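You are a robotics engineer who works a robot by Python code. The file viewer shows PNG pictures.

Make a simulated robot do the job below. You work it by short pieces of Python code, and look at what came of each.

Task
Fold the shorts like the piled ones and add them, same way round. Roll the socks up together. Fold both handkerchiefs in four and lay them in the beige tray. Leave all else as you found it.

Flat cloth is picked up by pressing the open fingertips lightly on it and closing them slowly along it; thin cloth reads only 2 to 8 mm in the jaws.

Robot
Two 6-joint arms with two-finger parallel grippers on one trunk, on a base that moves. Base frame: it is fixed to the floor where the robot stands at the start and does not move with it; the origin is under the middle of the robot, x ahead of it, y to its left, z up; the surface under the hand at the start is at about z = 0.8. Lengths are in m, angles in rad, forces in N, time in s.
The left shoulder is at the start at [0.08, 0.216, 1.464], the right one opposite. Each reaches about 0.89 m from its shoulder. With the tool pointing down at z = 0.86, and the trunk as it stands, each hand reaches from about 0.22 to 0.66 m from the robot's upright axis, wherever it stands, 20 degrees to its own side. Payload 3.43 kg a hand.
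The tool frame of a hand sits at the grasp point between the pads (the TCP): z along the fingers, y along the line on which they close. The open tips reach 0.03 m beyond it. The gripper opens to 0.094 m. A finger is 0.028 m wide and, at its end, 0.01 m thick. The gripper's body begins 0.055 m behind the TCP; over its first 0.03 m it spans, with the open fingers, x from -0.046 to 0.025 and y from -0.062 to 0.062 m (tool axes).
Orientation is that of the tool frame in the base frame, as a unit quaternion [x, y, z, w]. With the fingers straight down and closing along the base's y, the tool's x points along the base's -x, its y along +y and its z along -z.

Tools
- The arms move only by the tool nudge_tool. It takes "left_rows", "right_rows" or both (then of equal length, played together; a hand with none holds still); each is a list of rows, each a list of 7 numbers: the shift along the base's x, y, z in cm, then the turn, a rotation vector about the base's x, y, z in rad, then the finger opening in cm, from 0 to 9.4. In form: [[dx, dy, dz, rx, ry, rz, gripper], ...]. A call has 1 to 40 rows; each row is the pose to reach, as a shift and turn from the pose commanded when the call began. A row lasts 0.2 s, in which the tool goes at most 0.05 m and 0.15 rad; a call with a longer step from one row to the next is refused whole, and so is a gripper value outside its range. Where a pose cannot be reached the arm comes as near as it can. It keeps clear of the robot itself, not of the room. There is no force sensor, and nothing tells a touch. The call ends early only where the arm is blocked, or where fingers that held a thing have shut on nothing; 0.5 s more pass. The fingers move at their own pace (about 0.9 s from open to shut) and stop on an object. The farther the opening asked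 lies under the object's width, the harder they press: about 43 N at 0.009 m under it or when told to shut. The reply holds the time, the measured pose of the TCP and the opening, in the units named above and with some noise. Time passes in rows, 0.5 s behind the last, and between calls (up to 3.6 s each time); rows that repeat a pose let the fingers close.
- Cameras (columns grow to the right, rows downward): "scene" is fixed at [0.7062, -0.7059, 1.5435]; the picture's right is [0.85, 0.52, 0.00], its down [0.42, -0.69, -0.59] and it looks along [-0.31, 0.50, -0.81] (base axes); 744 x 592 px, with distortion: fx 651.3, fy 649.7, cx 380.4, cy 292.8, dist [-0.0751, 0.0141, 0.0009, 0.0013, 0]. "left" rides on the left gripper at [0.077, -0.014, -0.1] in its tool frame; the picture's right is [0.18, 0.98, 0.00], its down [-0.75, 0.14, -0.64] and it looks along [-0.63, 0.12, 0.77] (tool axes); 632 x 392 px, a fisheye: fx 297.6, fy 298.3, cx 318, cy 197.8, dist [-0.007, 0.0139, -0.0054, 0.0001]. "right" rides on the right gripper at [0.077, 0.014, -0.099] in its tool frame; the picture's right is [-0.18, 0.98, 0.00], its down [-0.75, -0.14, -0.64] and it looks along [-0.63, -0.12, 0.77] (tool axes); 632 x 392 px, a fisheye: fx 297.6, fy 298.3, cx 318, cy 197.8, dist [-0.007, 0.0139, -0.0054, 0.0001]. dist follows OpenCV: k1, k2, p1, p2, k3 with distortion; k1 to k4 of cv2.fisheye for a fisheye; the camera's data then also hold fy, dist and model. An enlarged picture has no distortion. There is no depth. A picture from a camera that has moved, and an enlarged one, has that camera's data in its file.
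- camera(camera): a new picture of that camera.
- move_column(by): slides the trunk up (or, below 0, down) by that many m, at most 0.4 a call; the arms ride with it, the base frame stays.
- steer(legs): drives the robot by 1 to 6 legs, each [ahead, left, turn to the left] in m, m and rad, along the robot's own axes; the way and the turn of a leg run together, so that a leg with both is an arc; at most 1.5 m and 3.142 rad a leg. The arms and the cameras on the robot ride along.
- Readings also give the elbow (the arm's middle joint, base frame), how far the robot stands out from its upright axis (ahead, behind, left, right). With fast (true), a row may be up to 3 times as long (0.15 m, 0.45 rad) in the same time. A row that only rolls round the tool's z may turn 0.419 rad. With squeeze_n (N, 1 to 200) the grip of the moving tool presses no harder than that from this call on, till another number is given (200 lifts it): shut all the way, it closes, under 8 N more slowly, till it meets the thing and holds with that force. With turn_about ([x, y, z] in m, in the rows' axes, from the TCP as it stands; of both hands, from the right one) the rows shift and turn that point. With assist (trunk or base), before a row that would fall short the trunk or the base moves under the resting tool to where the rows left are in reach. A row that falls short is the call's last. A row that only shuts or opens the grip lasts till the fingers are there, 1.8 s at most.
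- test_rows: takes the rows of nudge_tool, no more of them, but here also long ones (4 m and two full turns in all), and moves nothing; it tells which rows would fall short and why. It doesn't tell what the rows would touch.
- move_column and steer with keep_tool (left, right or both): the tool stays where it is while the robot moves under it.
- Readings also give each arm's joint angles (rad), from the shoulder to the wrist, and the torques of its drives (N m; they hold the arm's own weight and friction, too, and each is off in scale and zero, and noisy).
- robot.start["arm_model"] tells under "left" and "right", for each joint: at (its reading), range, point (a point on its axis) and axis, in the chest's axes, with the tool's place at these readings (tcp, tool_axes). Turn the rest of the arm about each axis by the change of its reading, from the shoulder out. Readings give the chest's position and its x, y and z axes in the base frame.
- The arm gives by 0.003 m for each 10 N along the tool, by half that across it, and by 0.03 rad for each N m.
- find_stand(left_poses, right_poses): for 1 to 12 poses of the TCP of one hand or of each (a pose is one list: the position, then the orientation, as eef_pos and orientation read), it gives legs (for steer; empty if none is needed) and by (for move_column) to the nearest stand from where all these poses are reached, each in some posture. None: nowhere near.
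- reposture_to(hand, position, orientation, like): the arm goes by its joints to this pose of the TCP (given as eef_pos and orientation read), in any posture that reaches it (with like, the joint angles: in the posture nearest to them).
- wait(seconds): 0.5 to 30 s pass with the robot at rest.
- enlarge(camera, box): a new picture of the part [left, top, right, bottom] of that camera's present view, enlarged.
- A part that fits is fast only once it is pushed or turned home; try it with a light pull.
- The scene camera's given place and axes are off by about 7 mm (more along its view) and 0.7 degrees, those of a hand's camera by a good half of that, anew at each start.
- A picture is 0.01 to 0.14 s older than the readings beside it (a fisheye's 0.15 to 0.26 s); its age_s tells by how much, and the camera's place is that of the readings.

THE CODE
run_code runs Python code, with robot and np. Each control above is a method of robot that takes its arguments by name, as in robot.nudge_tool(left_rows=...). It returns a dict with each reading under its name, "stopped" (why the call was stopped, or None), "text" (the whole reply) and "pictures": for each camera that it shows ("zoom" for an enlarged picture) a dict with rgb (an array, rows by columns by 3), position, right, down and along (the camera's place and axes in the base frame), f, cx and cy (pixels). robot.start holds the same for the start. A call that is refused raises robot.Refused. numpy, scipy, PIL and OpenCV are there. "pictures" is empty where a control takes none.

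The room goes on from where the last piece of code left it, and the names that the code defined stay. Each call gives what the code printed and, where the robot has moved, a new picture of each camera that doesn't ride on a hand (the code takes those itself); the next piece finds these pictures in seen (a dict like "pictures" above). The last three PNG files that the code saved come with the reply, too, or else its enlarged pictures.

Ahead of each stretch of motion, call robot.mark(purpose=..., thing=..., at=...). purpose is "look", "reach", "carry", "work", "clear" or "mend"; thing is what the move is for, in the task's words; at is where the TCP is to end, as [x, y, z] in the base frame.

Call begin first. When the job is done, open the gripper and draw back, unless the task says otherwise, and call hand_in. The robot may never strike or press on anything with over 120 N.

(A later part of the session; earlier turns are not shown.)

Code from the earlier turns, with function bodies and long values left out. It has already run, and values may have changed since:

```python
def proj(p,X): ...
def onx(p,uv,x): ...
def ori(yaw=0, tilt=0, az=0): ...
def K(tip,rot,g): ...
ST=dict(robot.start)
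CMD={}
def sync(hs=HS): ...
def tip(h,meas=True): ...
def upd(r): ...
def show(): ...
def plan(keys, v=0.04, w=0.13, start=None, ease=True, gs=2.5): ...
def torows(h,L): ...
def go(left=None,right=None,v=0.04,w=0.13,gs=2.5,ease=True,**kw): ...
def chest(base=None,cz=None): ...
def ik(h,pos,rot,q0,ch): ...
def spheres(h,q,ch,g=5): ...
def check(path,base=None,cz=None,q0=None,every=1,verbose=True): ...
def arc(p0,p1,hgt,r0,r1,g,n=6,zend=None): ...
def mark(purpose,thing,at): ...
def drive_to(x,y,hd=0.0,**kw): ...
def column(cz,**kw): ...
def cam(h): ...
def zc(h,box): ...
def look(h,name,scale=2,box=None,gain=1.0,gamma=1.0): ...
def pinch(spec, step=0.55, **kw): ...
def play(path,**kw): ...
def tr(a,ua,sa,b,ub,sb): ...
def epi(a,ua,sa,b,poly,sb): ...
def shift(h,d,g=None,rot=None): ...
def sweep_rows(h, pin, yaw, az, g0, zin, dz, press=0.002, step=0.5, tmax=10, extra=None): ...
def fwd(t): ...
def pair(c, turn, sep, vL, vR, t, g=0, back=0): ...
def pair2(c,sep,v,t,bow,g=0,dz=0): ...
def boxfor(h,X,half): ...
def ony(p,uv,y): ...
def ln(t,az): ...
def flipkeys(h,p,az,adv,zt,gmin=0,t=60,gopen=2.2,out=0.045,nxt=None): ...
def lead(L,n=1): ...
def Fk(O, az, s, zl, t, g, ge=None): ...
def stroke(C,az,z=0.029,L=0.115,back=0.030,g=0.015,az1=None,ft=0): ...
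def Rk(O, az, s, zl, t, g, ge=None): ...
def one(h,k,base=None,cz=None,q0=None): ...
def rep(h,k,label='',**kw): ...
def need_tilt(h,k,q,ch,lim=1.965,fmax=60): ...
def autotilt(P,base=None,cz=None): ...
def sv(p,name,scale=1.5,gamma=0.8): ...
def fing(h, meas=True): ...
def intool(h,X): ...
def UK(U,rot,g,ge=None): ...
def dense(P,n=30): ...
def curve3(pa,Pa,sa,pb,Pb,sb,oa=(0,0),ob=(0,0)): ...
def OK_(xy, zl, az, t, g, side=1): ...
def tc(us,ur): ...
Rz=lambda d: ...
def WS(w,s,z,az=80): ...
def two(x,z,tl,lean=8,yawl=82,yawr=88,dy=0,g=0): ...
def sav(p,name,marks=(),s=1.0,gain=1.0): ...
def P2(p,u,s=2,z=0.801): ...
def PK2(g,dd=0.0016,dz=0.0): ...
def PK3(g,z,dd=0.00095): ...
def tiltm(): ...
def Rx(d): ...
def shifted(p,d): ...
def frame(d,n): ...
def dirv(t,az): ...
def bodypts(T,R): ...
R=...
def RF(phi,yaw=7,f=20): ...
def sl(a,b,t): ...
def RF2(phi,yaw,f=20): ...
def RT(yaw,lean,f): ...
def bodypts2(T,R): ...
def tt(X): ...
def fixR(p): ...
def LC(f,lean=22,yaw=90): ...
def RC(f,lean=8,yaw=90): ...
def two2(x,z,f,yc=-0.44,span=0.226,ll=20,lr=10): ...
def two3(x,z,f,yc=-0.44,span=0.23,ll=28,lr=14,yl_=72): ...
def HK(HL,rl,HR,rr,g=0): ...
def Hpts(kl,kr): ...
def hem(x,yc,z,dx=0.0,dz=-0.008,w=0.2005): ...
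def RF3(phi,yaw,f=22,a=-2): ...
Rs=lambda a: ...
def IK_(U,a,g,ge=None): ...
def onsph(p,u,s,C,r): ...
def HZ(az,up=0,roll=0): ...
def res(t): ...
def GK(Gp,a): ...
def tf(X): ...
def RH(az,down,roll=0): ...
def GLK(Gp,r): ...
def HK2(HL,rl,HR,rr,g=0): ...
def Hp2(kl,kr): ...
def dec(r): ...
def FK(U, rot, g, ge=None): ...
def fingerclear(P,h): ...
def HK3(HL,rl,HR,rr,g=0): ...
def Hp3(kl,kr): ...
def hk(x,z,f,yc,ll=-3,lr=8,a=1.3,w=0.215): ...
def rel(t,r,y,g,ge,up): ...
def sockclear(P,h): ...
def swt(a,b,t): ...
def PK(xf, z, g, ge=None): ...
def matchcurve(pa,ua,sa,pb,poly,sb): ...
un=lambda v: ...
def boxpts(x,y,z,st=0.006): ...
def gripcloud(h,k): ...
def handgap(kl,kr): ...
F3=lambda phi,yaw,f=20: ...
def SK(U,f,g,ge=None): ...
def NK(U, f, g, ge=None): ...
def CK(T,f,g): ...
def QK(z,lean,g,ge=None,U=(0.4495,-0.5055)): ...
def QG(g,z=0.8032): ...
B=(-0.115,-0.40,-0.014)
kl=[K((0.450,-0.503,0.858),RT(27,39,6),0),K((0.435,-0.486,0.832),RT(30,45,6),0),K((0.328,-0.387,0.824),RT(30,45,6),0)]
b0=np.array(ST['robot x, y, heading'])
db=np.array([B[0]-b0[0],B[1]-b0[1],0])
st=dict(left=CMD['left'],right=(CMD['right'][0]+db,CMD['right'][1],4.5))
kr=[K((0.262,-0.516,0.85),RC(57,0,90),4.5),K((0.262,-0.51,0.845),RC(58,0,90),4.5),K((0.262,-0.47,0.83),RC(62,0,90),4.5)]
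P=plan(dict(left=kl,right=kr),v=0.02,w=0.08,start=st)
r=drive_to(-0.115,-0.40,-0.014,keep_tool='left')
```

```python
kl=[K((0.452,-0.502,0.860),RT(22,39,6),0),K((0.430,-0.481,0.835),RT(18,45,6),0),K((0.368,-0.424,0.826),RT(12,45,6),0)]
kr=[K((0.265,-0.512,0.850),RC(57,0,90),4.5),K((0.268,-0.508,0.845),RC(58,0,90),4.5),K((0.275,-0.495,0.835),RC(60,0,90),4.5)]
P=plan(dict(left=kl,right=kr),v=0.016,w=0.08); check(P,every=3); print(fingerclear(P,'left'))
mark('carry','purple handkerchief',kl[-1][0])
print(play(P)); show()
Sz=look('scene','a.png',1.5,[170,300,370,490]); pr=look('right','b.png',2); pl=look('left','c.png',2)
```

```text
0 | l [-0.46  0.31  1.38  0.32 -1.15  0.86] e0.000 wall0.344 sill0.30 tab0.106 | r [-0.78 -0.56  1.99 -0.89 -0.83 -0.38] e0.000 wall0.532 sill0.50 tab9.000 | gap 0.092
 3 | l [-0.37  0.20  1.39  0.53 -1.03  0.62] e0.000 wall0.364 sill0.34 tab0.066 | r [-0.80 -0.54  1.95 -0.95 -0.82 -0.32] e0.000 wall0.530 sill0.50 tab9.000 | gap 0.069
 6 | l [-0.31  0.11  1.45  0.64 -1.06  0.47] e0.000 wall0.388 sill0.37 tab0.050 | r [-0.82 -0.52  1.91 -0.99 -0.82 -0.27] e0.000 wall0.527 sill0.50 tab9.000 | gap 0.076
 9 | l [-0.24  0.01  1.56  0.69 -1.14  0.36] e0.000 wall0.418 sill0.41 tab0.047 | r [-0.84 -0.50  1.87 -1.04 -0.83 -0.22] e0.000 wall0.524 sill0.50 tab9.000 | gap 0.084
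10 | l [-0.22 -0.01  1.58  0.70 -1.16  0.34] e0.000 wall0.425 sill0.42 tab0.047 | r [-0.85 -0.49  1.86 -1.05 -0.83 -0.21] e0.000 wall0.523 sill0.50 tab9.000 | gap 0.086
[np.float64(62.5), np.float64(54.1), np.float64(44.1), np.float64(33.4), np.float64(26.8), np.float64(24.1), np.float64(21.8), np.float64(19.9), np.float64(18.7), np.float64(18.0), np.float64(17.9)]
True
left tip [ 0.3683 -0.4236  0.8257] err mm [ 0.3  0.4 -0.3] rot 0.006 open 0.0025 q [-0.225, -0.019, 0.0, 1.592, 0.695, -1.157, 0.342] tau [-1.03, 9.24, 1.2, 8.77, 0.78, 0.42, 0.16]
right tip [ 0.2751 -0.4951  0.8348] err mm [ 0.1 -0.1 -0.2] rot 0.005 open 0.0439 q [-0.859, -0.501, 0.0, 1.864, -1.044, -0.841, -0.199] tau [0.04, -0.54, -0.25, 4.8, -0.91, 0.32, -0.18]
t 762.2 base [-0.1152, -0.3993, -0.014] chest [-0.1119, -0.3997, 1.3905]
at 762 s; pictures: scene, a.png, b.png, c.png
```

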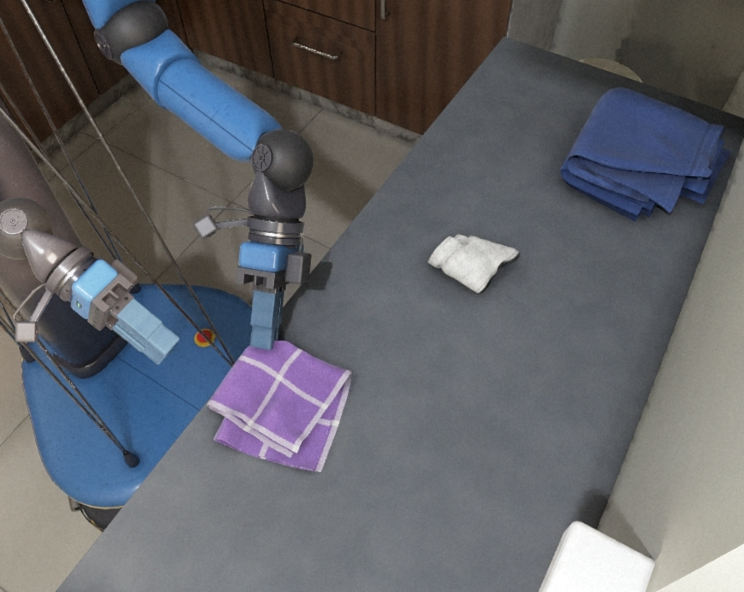

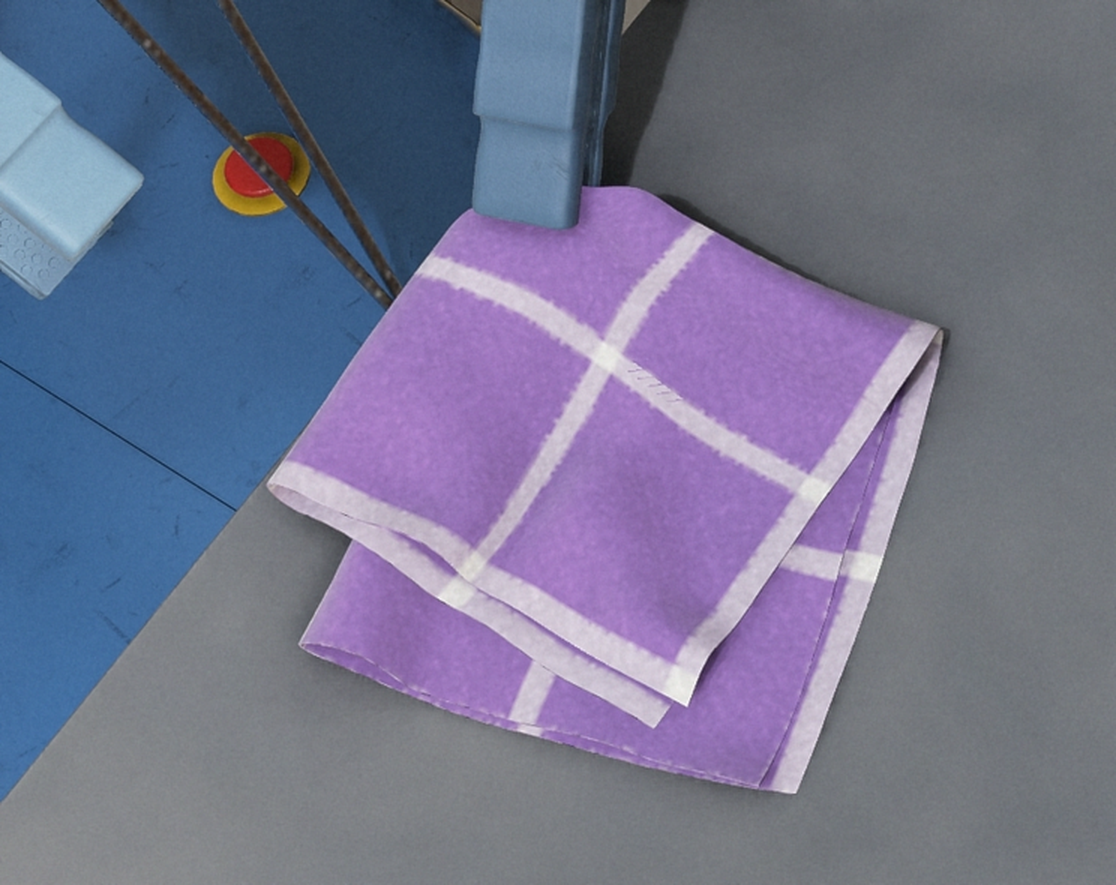

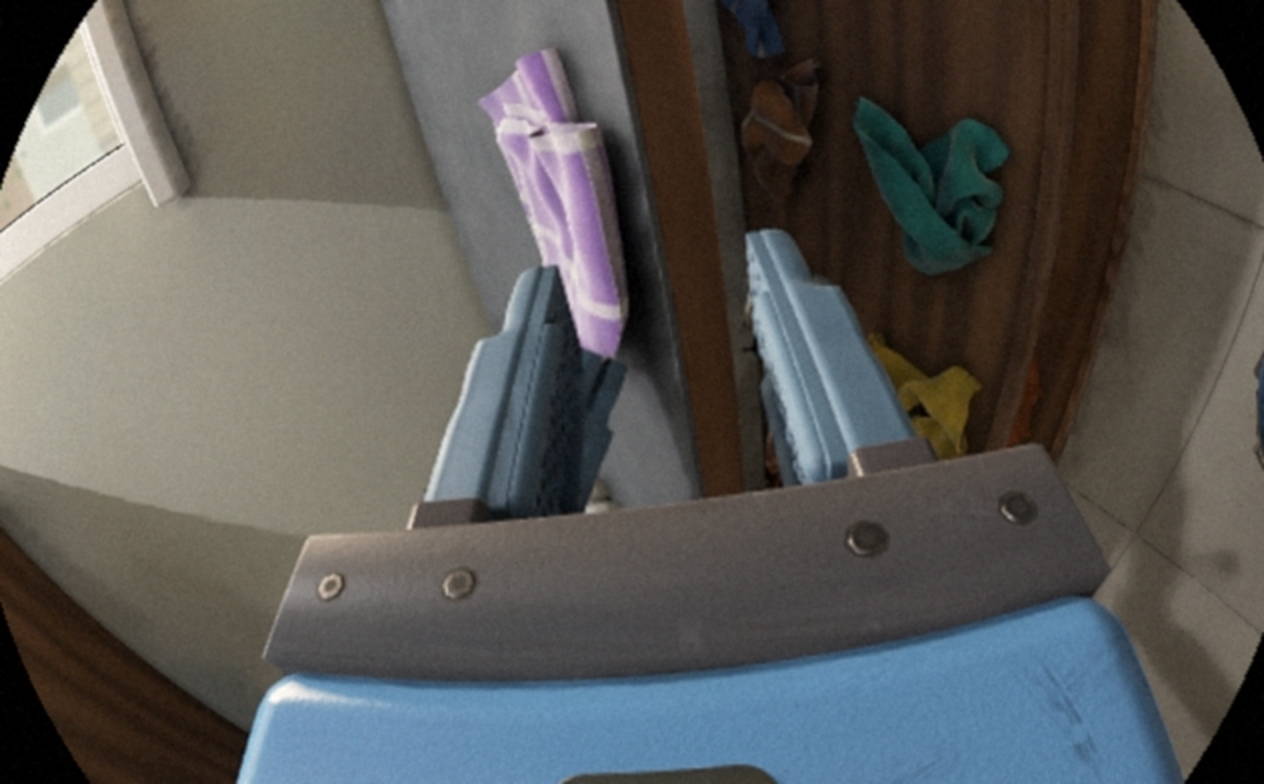

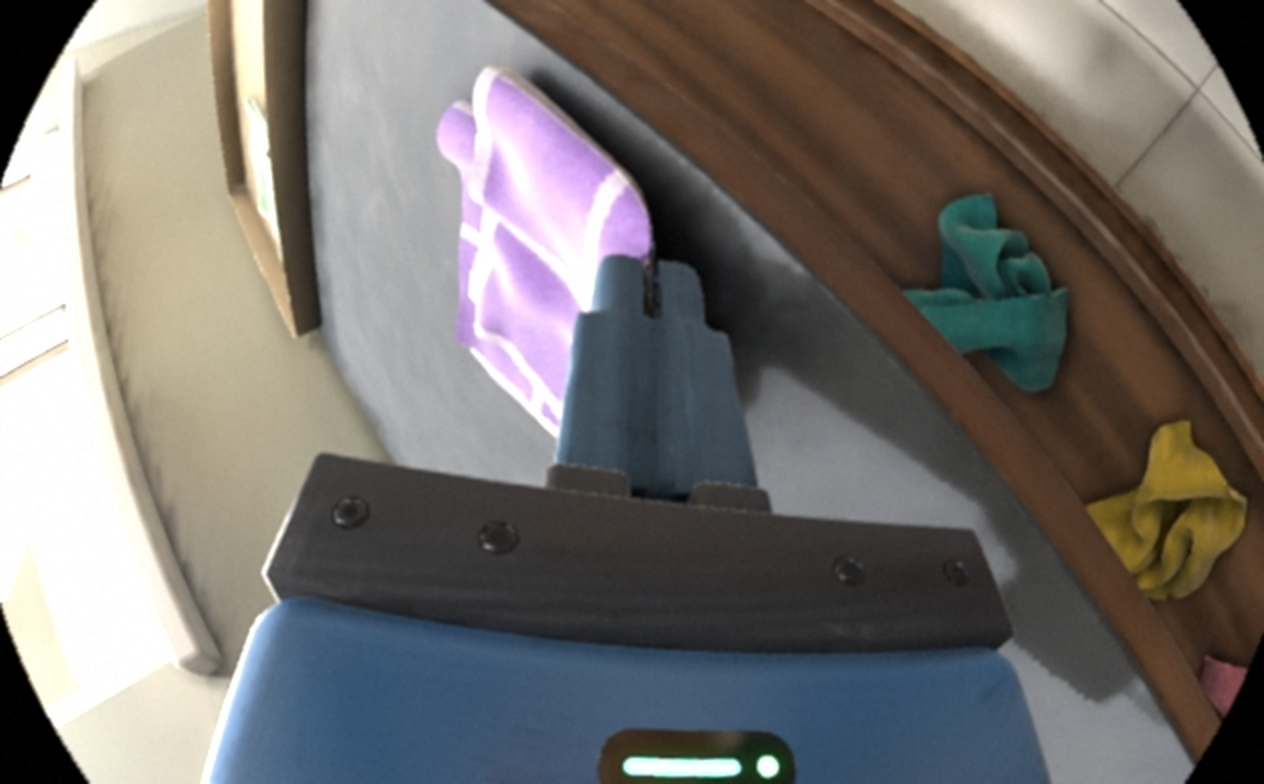

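```python
Ss=shifted(Sz,[0,-0.0045,0]); prz=look('right','a.png',1.5,[220,10,380,190]); prf=fixR(prz)
for n,u,z in [('upper end',(270,485),0.815),('lower end',(302,643),0.804),('L1',(797,793),0.801),('L2',(760,787),0.803),('L4',(688,705),0.81),('L3',(657,727),0.808),('farfold',(942,330),0.808),('lower@cross',(352,540),0.804),('stripe near',(420,270),0.822),('edge1',(0,805),0.8),('edge2',(240,508),0.8),('edge3',(680,0),0.8)]:
    print(n,P2(Ss,u,1.5,z))
```

```text
upper end [ 0.35   -0.5221  0.815 ]
lower end [ 0.381  -0.5502  0.804 ]
L1 [ 0.514  -0.5159  0.801 ]
L2 [ 0.5055 -0.52    0.803 ]
L4 [ 0.4794 -0.5135  0.81  ]
L3 [ 0.4753 -0.5219  0.808 ]
farfold [ 0.4765 -0.387   0.808 ]
lower@cross [ 0.3738 -0.5205  0.804 ]
stripe near [ 0.347 -0.452  0.822]
edge1 [ 0.3412 -0.6231  0.8   ]
edge2 [ 0.3401 -0.5278  0.8   ]
edge3 [ 0.3454 -0.3291  0.8   ]
at 762 s; pictures: a.png
```

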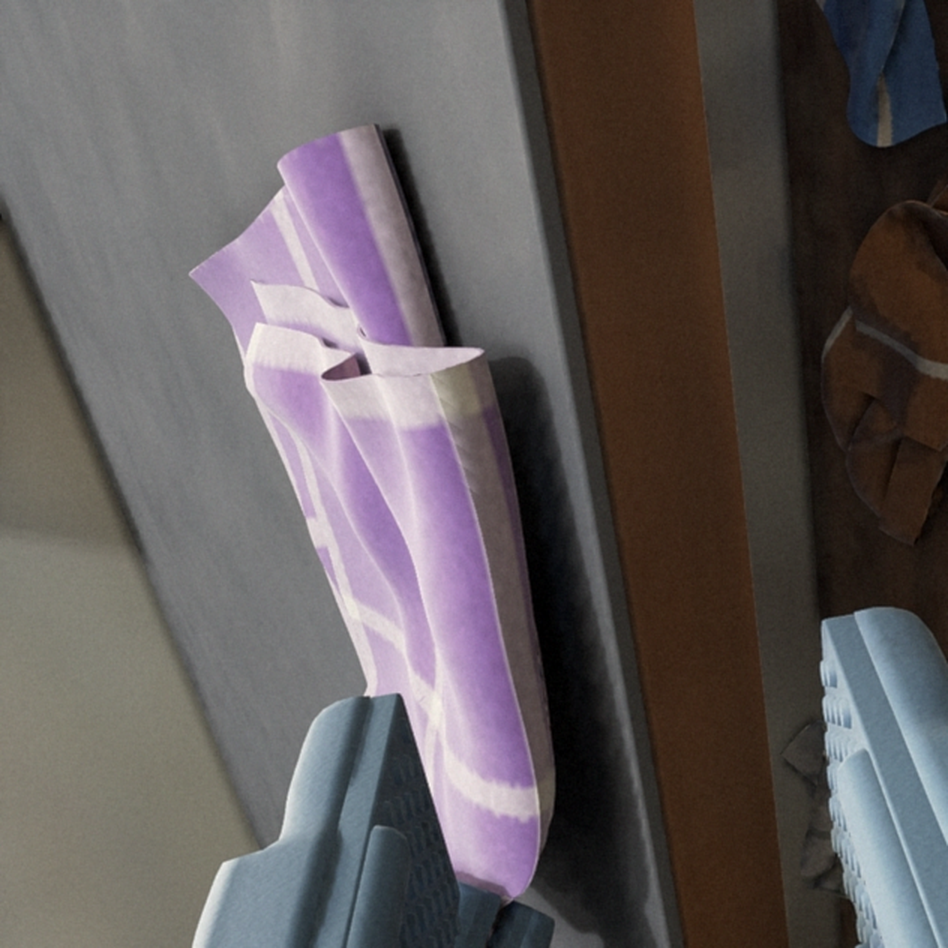

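```python
kl=[K((0.322,-0.368,0.826),RT(10,45,6),0)]
kr=[K((0.272,-0.452,0.826),RC(62,0,90),3.5)]
P=plan(dict(left=kl,right=kr),v=0.013,w=0.08); check(P,every=3); print(fingerclear(P,'left'),[round(handgap(a,b),3) for a,b in zip(P['left'],P['right'])])
mark('carry','purple handkerchief',kl[-1][0])
print(play(P)); show()
Sz=look('scene','a.png',1.5,[150,260,350,450]); pr=look('right','b.png',2); pl=look('left','c.png',2)
```

```text
0 | l [-0.21 -0.02  1.60  0.70 -1.18  0.33] e0.000 wall0.429 sill0.43 tab0.047 | r [-0.87 -0.49  1.85 -1.06 -0.85 -0.19] e0.000 wall0.524 sill0.50 tab9.000 | gap 0.086
 3 | l [-0.12 -0.10  1.68  0.73 -1.25  0.24] e0.000 wall0.455 sill0.46 tab0.047 | r [-0.98 -0.43  1.78 -1.11 -0.94 -0.10] e0.000 wall0.527 sill0.51 tab9.000 | gap 0.079
 5 | l [-0.07 -0.14  1.72  0.75 -1.29  0.19] e0.000 wall0.468 sill0.48 tab0.085 | r [-1.02 -0.40  1.75 -1.13 -0.97 -0.06] e0.000 wall0.529 sill0.51 tab9.000 | gap 0.076
[np.float64(17.9), np.float64(18.1), np.float64(20.0), np.float64(20.0), np.float64(20.2), np.float64(21.4)] [0.055, 0.056, 0.058, 0.06, 0.063, 0.064]
True
left tip [ 0.3221 -0.3682  0.8259] err mm [ 0.1 -0.2 -0.1] rot 0.006 open 0.0025 q [-0.068, -0.15, 0.0, 1.726, 0.749, -1.293, 0.188] tau [-1.43, 5.56, 1.06, 8.97, 0.84, 0.25, 0.13]
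right tip [ 0.2725 -0.4515  0.8265] err mm [0.5 0.5 0.5] rot 0.005 open 0.0349 q [-1.037, -0.407, 0.0, 1.756, -1.127, -0.986, -0.049] tau [0.67, -0.03, -0.15, 4.95, -0.96, 0.28, -0.23]
t 763.8 base [-0.1152, -0.3993, -0.014] chest [-0.1121, -0.3994, 1.3905]
at 764 s; pictures: scene, a.png, b.png, c.png
```

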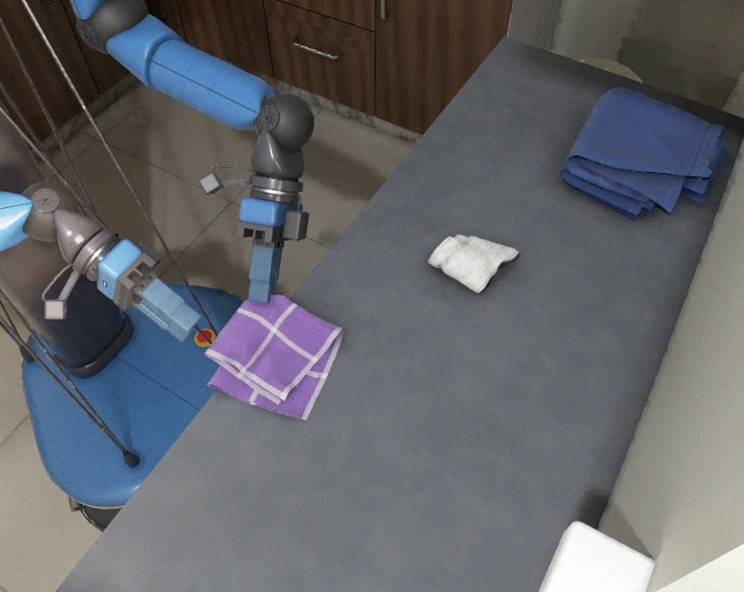

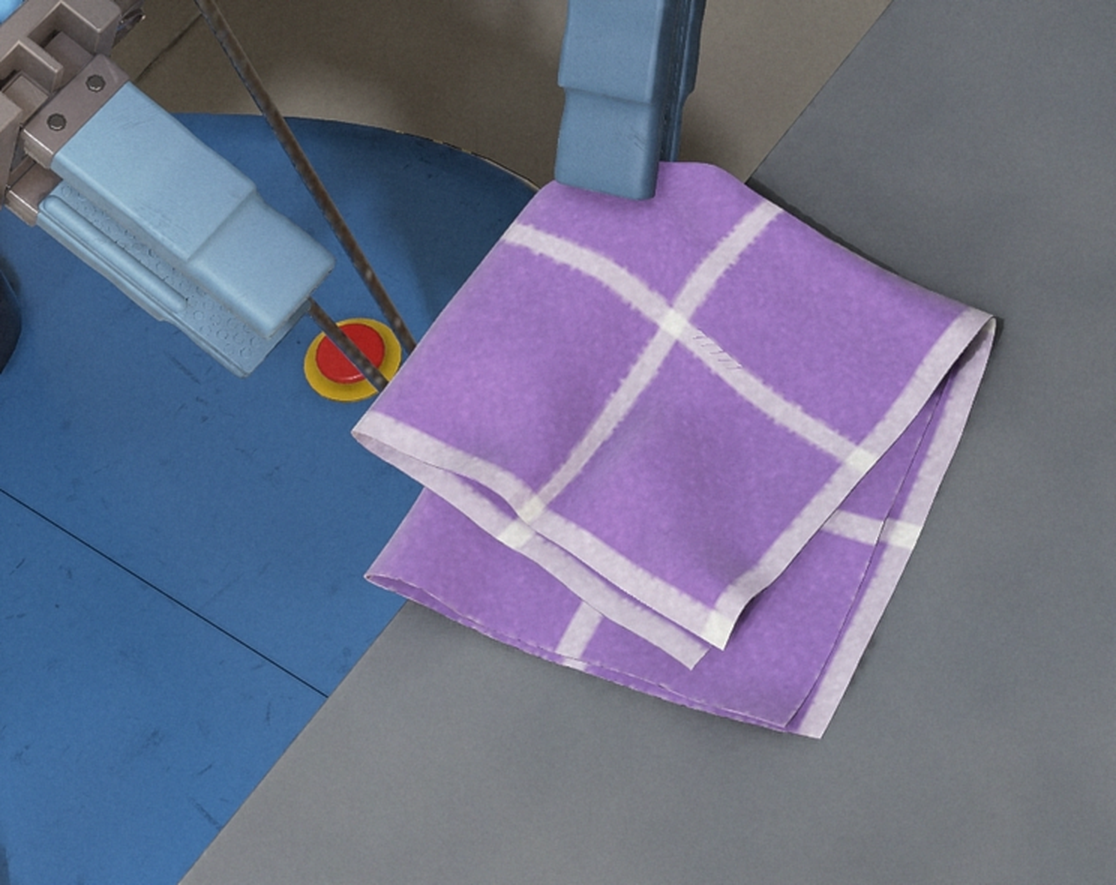

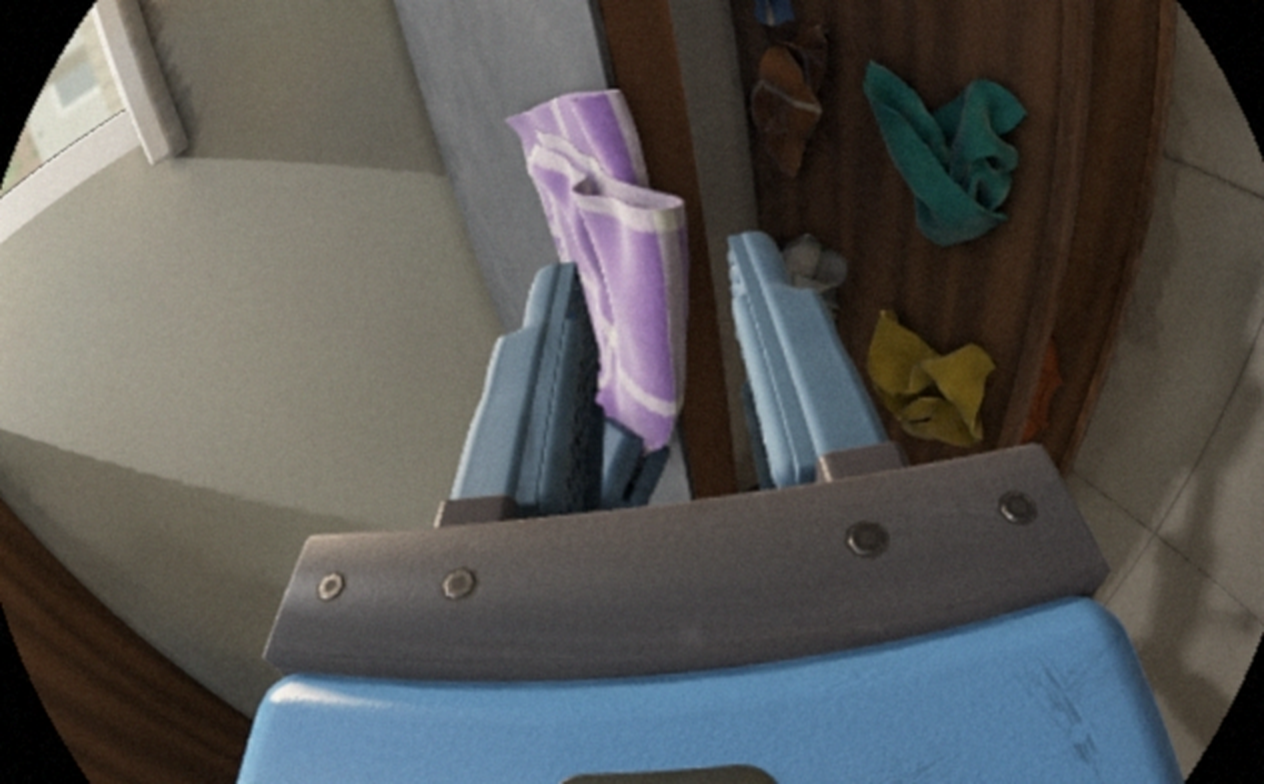

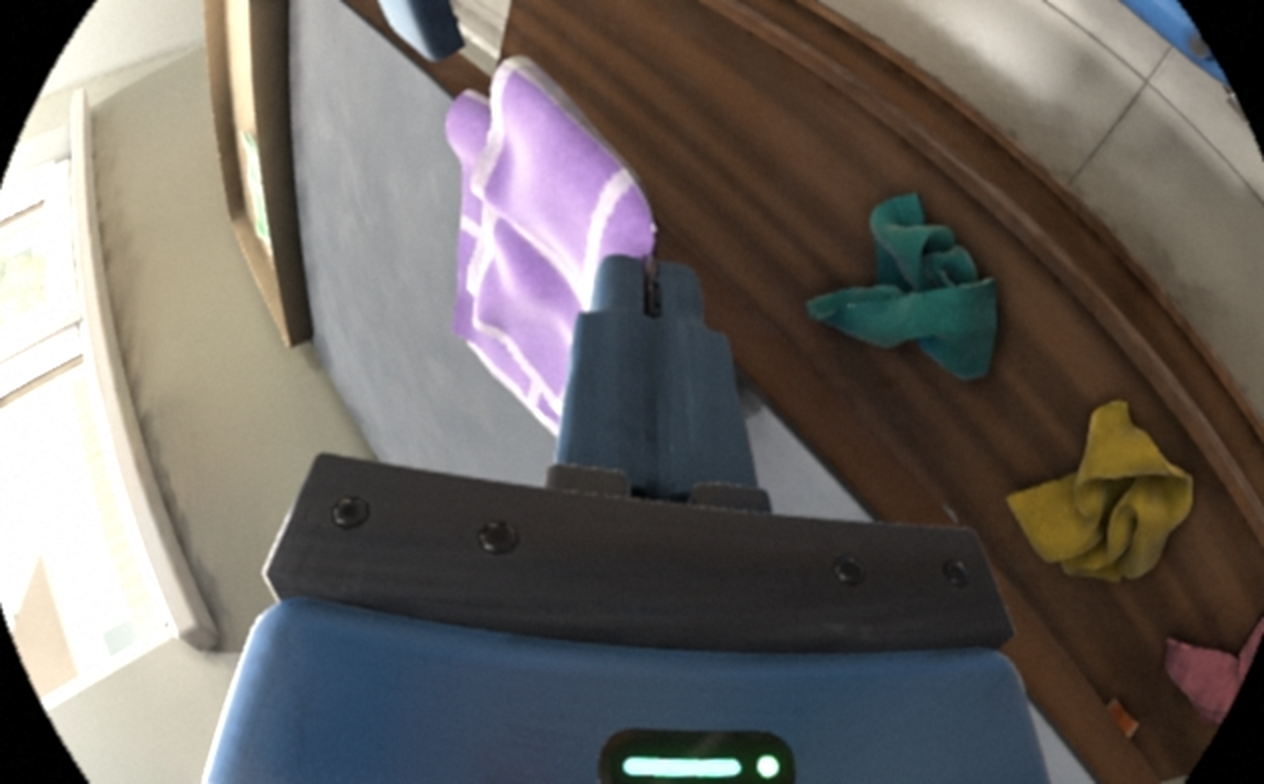

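```python
Ss=shifted(Sz,[0,-0.0045,0]); prz=look('right','a.png',1.5,[220,30,420,240]); prf=fixR(prz)
plz=look('left','b.png',1.5,[200,10,370,180],gain=0.85)
```

```text
at 764 s; pictures: a.png, b.png
```

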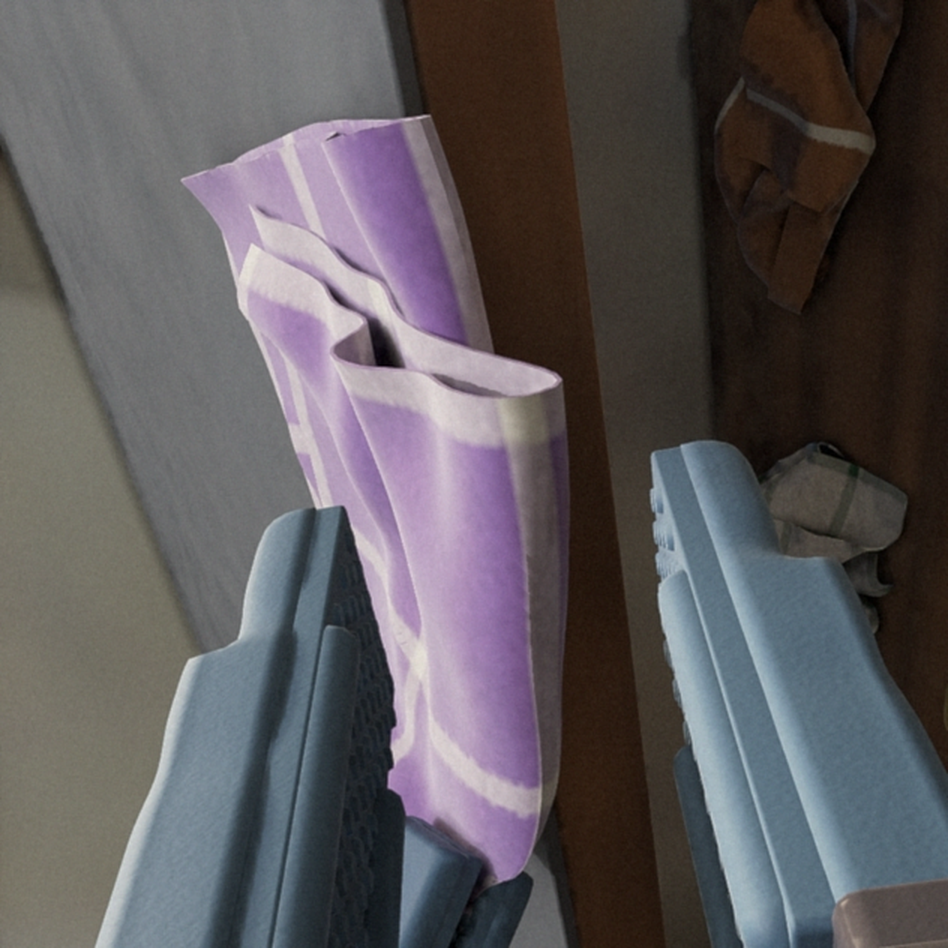

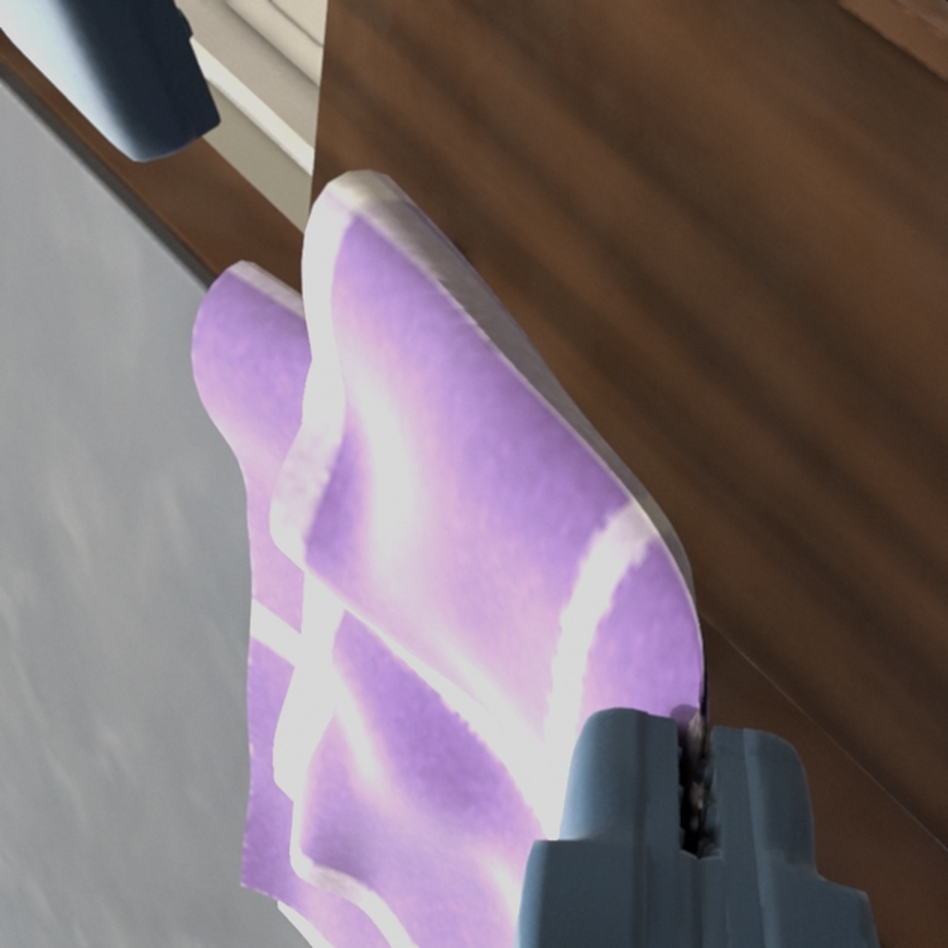

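```python
for n,a,b in [('upper end',(352,432),(556,380)),('lower end',(364,577),(425,117)),('L4',(723,650),(252,245)),('L3',(692,668),(252,207)),('L2',(785,726),(182,180)),('stripe near top',(505,234),(538,802)),('hem stripe L4',(527,519),(333,352))]:
    print(n,tr(Ss,a,1.5,prf,b,1.5))
print('left/right', tr(plz,(360,171),1.5,prf,(556,385),1.5), tr(plz,(243,261),1.5,prf,(425,117),1.5), tr(plz,(645,515),1.5,prf,(538,802),1.5))
for n,u,z in [('L1',(822,738),0.801),('farfold',(996,318),0.808),('lower@cross',(424,487),0.806),('edge1',(180,884),0.8),('edge2',(407,600),0.8),('edge3',(892,0),0.8)]:
    print(n,P2(Ss,u,1.5,z))
# finger tips of the right hand as the scene camera sees them
p,r,g=CMD['right']; p=np.array(ST['right_eef_pos']); r=R.from_quat(ST['right_orientation'])
for sg in (1,-1):
    for x in (0.014,-0.014):
        X=p+r.apply([x,sg*0.0175,0.03]); print(np.round(X,4),np.round(proj(Ss,X)*1.5),np.round(proj(prf,X)*1.5))
```

```text
upper end (array([ 0.2942, -0.4641,  0.8029]), np.float64(0.0016))
lower end (array([ 0.3251, -0.4958,  0.8006]), np.float64(0.0))
L4 (array([ 0.424 , -0.4629,  0.8024]), np.float64(0.0002))
L3 (array([ 0.4195, -0.4712,  0.8013]), np.float64(0.0002))
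L2 (array([ 0.4527, -0.4739,  0.8062]), np.float64(0.0001))
stripe near top (array([ 0.2966, -0.3923,  0.8166]), np.float64(0.0003))
hem stripe L4 (array([ 0.3571, -0.4599,  0.8117]), np.float64(0.002))
left/right (array([ 0.2996, -0.4637,  0.802 ]), np.float64(0.0022)) (array([ 0.3292, -0.4952,  0.7995]), np.float64(0.0007)) (array([ 0.2991, -0.391 ,  0.8161]), np.float64(0.0008))
L1 [ 0.4614 -0.47    0.801 ]
farfold [ 0.4321 -0.3378  0.808 ]
lower@cross [ 0.3241 -0.4668  0.806 ]
edge1 [ 0.3412 -0.5896  0.8   ]
edge2 [ 0.3395 -0.495   0.8   ]
edge3 [ 0.3365 -0.2508  0.8   ]
[ 0.2642 -0.4655  0.811 ] [259. 379.] [628. 470.]
[ 0.2642 -0.4375  0.8111] [323. 308.] [647. 662.]
[ 0.2807 -0.4656  0.8418] [277. 349.] [341. 519.]
[ 0.2807 -0.4376  0.8419] [344. 276.] [392. 701.]
at 764 s; pictures: none, as the robot has not moved
```

```python
def YK(T,f,yaw,g): return K(T,Rz(yaw)*RC(f,0,90),g)
kr=[YK((0.281,-0.448,0.806),69,0,3.4),YK((0.3105,-0.446,0.804),70,0,3.4)]
P=plan(dict(right=kr),v=0.012,w=0.08); check(P,every=2); print(fingerclear(P,'right'),[round(handgap(CMD['left'],b),3) for b in P['right']])
print(robot.test_rows(right_rows=torows('right',P['right']))['text'])
st=dict(right=kr[-1]); P2_=plan(dict(right=[YK((0.338,-0.4746,0.826),75,12,0)]),start=st,v=0.012); check(P2_,every=2)
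```

```text
0 | r [-1.04 -0.39  1.69 -1.20 -0.97  0.03] e0.000 wall0.529 sill0.52 tab9.000 | gap 0.060
 2 | r [-1.02 -0.33  1.54 -1.38 -0.94  0.20] e0.000 wall0.517 sill0.51 tab9.000 | gap 0.054
 4 | r [-0.94 -0.30  1.50 -1.42 -0.86  0.19] e0.000 wall0.494 sill0.49 tab9.000 | gap 0.046
[np.float64(69.6), np.float64(61.3), np.float64(53.0), np.float64(40.3), np.float64(32.5)] [0.062, 0.058, 0.054, 0.052, 0.05]
every row is in reach
 0 | r [-0.90 -0.31  1.51 -1.45 -0.80  0.20] e0.000 wall0.492 sill0.49 tab9.000 | gap 0.049
 2 | r [-0.72 -0.36  1.55 -1.62 -0.55  0.25] e0.000 wall0.482 sill0.48 tab9.000 | gap 0.062
 4 | r [-0.56 -0.38  1.56 -1.88 -0.34  0.42] e0.000 wall0.473 sill0.47 tab9.000 | gap 0.073
at 764 s; pictures: scene
```

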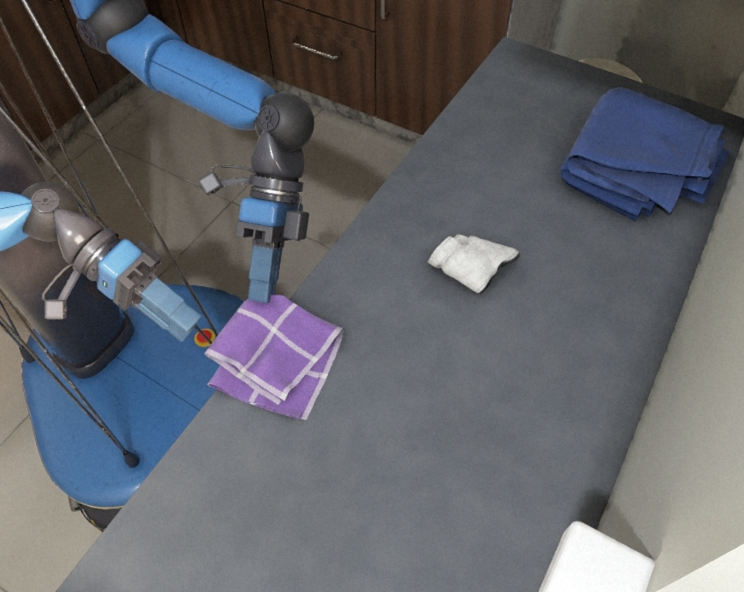

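```python
mark('reach','purple handkerchief',kr[-1][0])
print(play(P)); show()
Sz=look('scene','a.png',1.5,[150,260,350,450]); prz=look('right','b.png',1.5,[220,30,420,240]); plz=look('left','c.png',1.5,[200,10,370,180],gain=0.85)
```

```text
True
left tip [ 0.3224 -0.3684  0.8257] err mm [ 0.4 -0.4 -0.3] rot 0.004 open 0.0025 q [-0.07, -0.15, 0.0, 1.726, 0.749, -1.293, 0.19] tau [-1.06, 5.91, 0.98, 8.54, 0.92, 0.27, 0.12]
right tip [ 0.3112 -0.4461  0.8039] err mm [ 0.7 -0.1 -0.1] rot 0.004 open 0.0349 q [-0.948, -0.3, 0.0, 1.503, -1.417, -0.869, 0.201] tau [-0.33, 1.61, -0.13, 4.8, -0.92, -0.37, -0.21]
t 765.1 base [-0.1152, -0.3993, -0.014] chest [-0.1118, -0.3995, 1.3905]
at 765 s; pictures: scene, a.png, b.png, c.png
```

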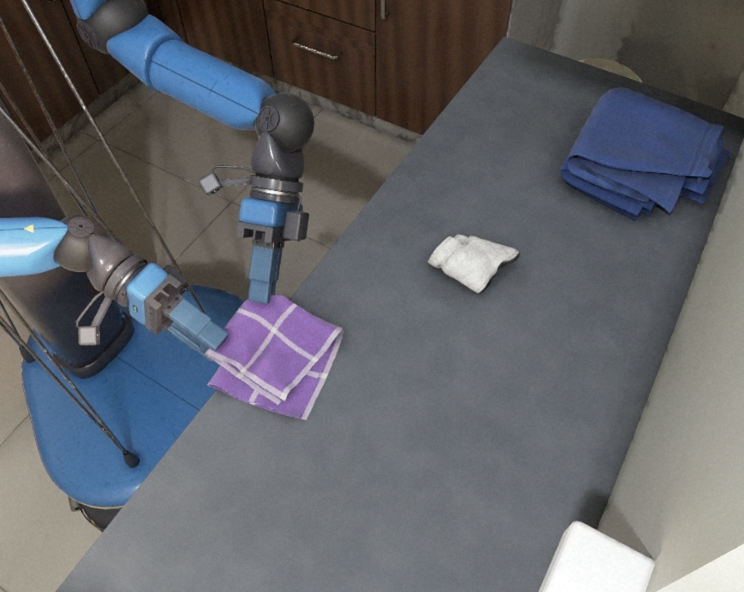

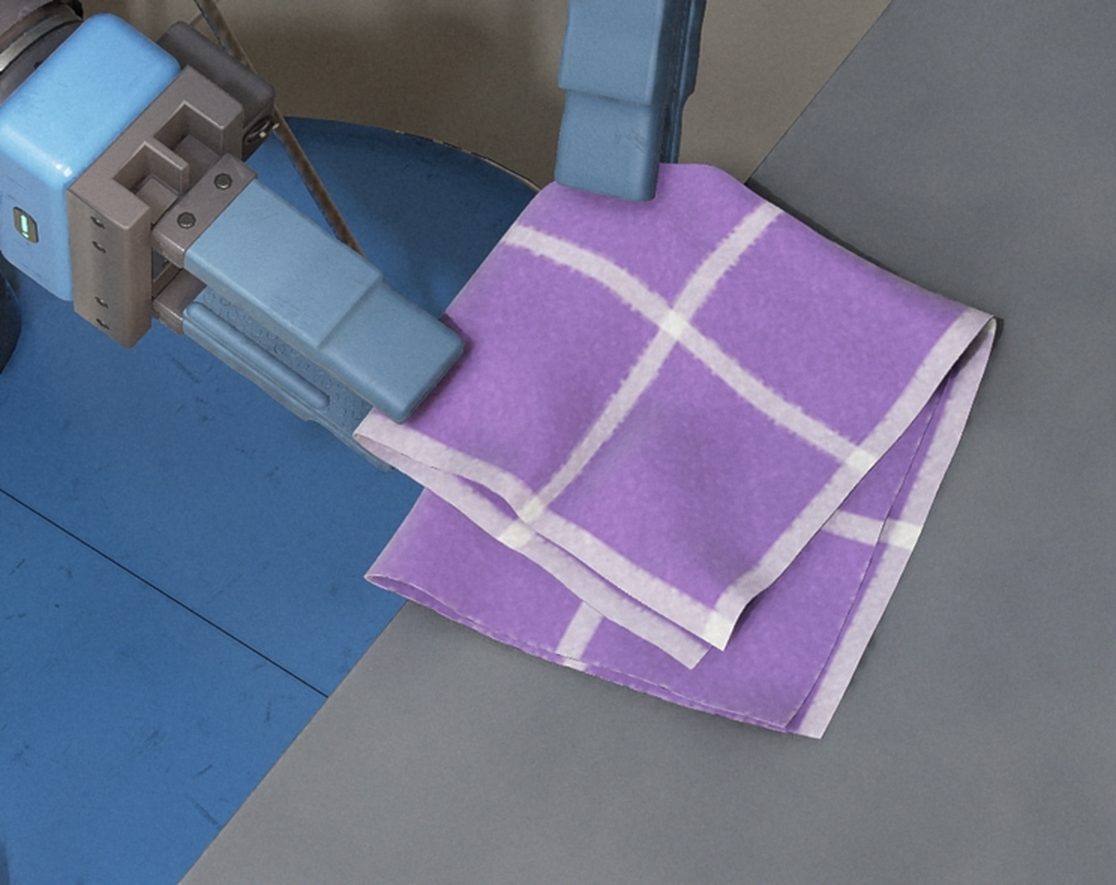

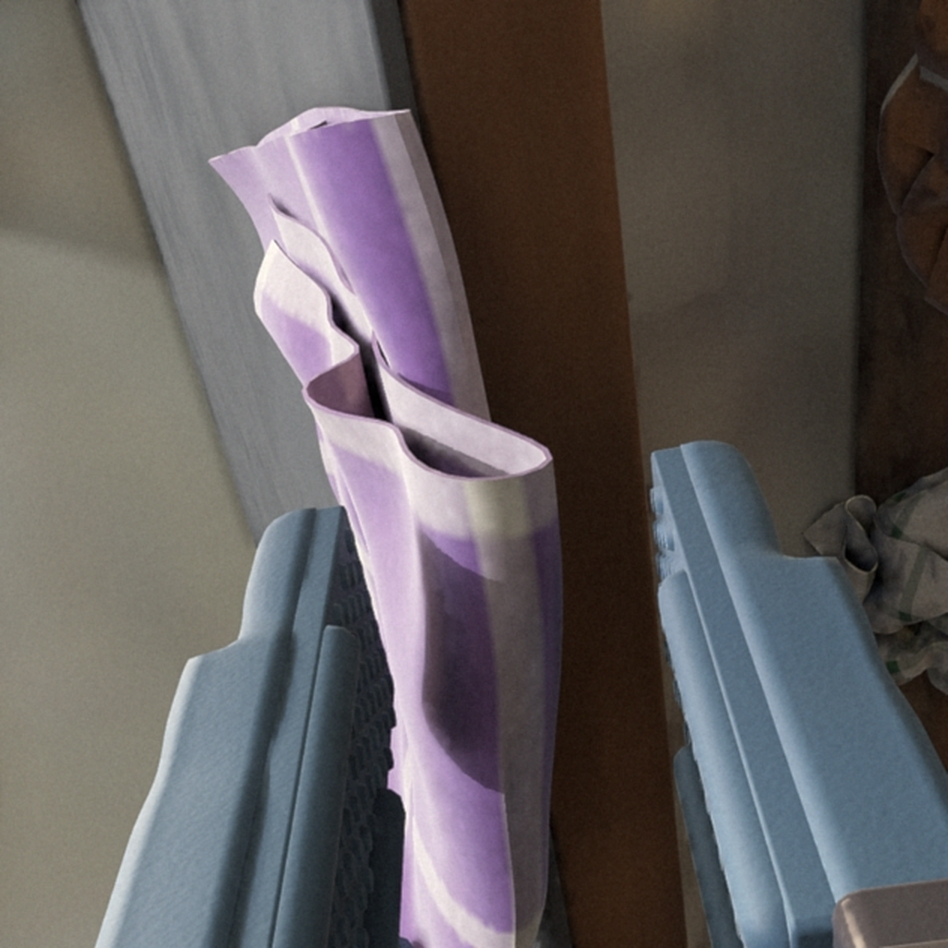

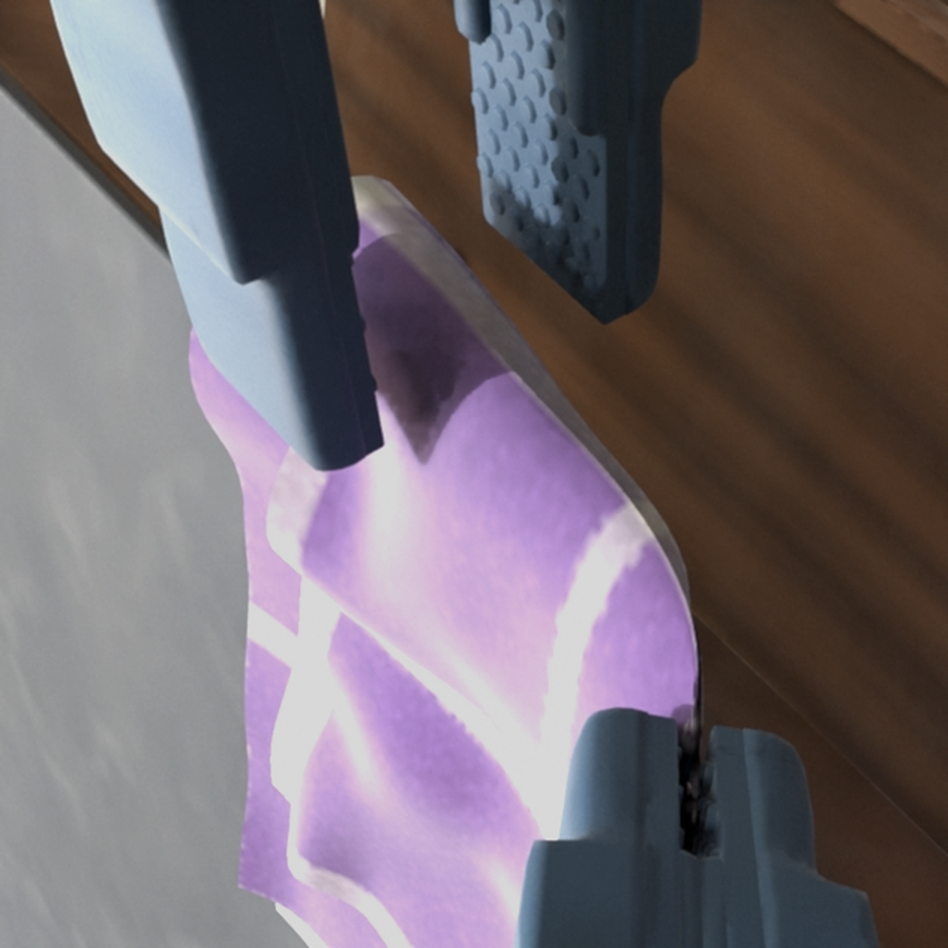

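```python
mark('reach','purple handkerchief',YK((0.3105,-0.446,0.806),70,0,0)[0])
print(go(right=[YK((0.3105,-0.446,0.805),70,0,1.2),YK((0.3105,-0.446,0.806),70,0,0),YK((0.3105,-0.4465,0.807),70,0,0)],gs=1.2,ease=False)); show()
prz=look('right','b.png',1.5,[220,30,420,240]); plz=look('left','c.png',1.5,[200,10,370,180],gain=0.85)
if 0.0015<ST['right_opening']<0.009:
    rl=RT(10,45,6); z=rl.apply([0,0,1]); T0=np.array((0.322,-0.368,0.826))
    kl=[K(T0-0.001*z,rl,1.0),K(T0-0.004*z,rl,1.9),K(T0-0.03*z,rl,2.0),K(T0-0.065*z+[0,0.012,0],rl,2.0)]
    mark('clear','purple handkerchief',kl[-1][0])
    print(go(left=kl,v=[0.01,0.01,0.012,0.025],gs=0.7)); show()
    Sz=look('scene','a.png',1.5,[150,260,350,450]); prz=look('right','b.png',1.5,[220,30,420,240]); pl=look('left','c.png',2,gain=0.9)
```

```text
True
left tip [ 0.3222 -0.3685  0.8257] err mm [ 0.2 -0.5 -0.3] rot 0.004 open 0.0025 q [-0.07, -0.15, 0.0, 1.724, 0.749, -1.293, 0.19] tau [-0.88, 6.13, 1.05, 9.04, 0.93, 0.31, 0.09]
right tip [ 0.3108 -0.4464  0.8068] err mm [ 0.3  0.1 -0.2] rot 0.004 open 0.0021 q [-0.948, -0.305, 0.0, 1.517, -1.408, -0.871, 0.187] tau [0.57, 1.58, 0.0, 4.6, -0.95, -0.13, -0.17]
t 767.2 base [-0.1152, -0.3993, -0.014] chest [-0.112, -0.3996, 1.3905]
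True
left tip [ 0.3072 -0.312   0.8718] err mm [-0.2  0.1  0.1] rot 0.003 open 0.0196 q [0.124, -0.194, 0.0, 1.911, 0.77, -1.527, 0.147] tau [-1.36, 5.26, 1.01, 8.31, 0.83, 0.17, 0.19]
right tip [ 0.3106 -0.4465  0.8067] err mm [ 0.1  0.  -0.3] rot 0.004 open 0.0021 q [-0.948, -0.305, 0.0, 1.517, -1.408, -0.871, 0.187] tau [0.09, 1.89, -0.07, 4.7, -1.02, -0.26, -0.21]
t 769.3 base [-0.1152, -0.3993, -0.014] chest [-0.1122, -0.3995, 1.3905]
at 769 s; pictures: scene, a.png, b.png, c.png
```

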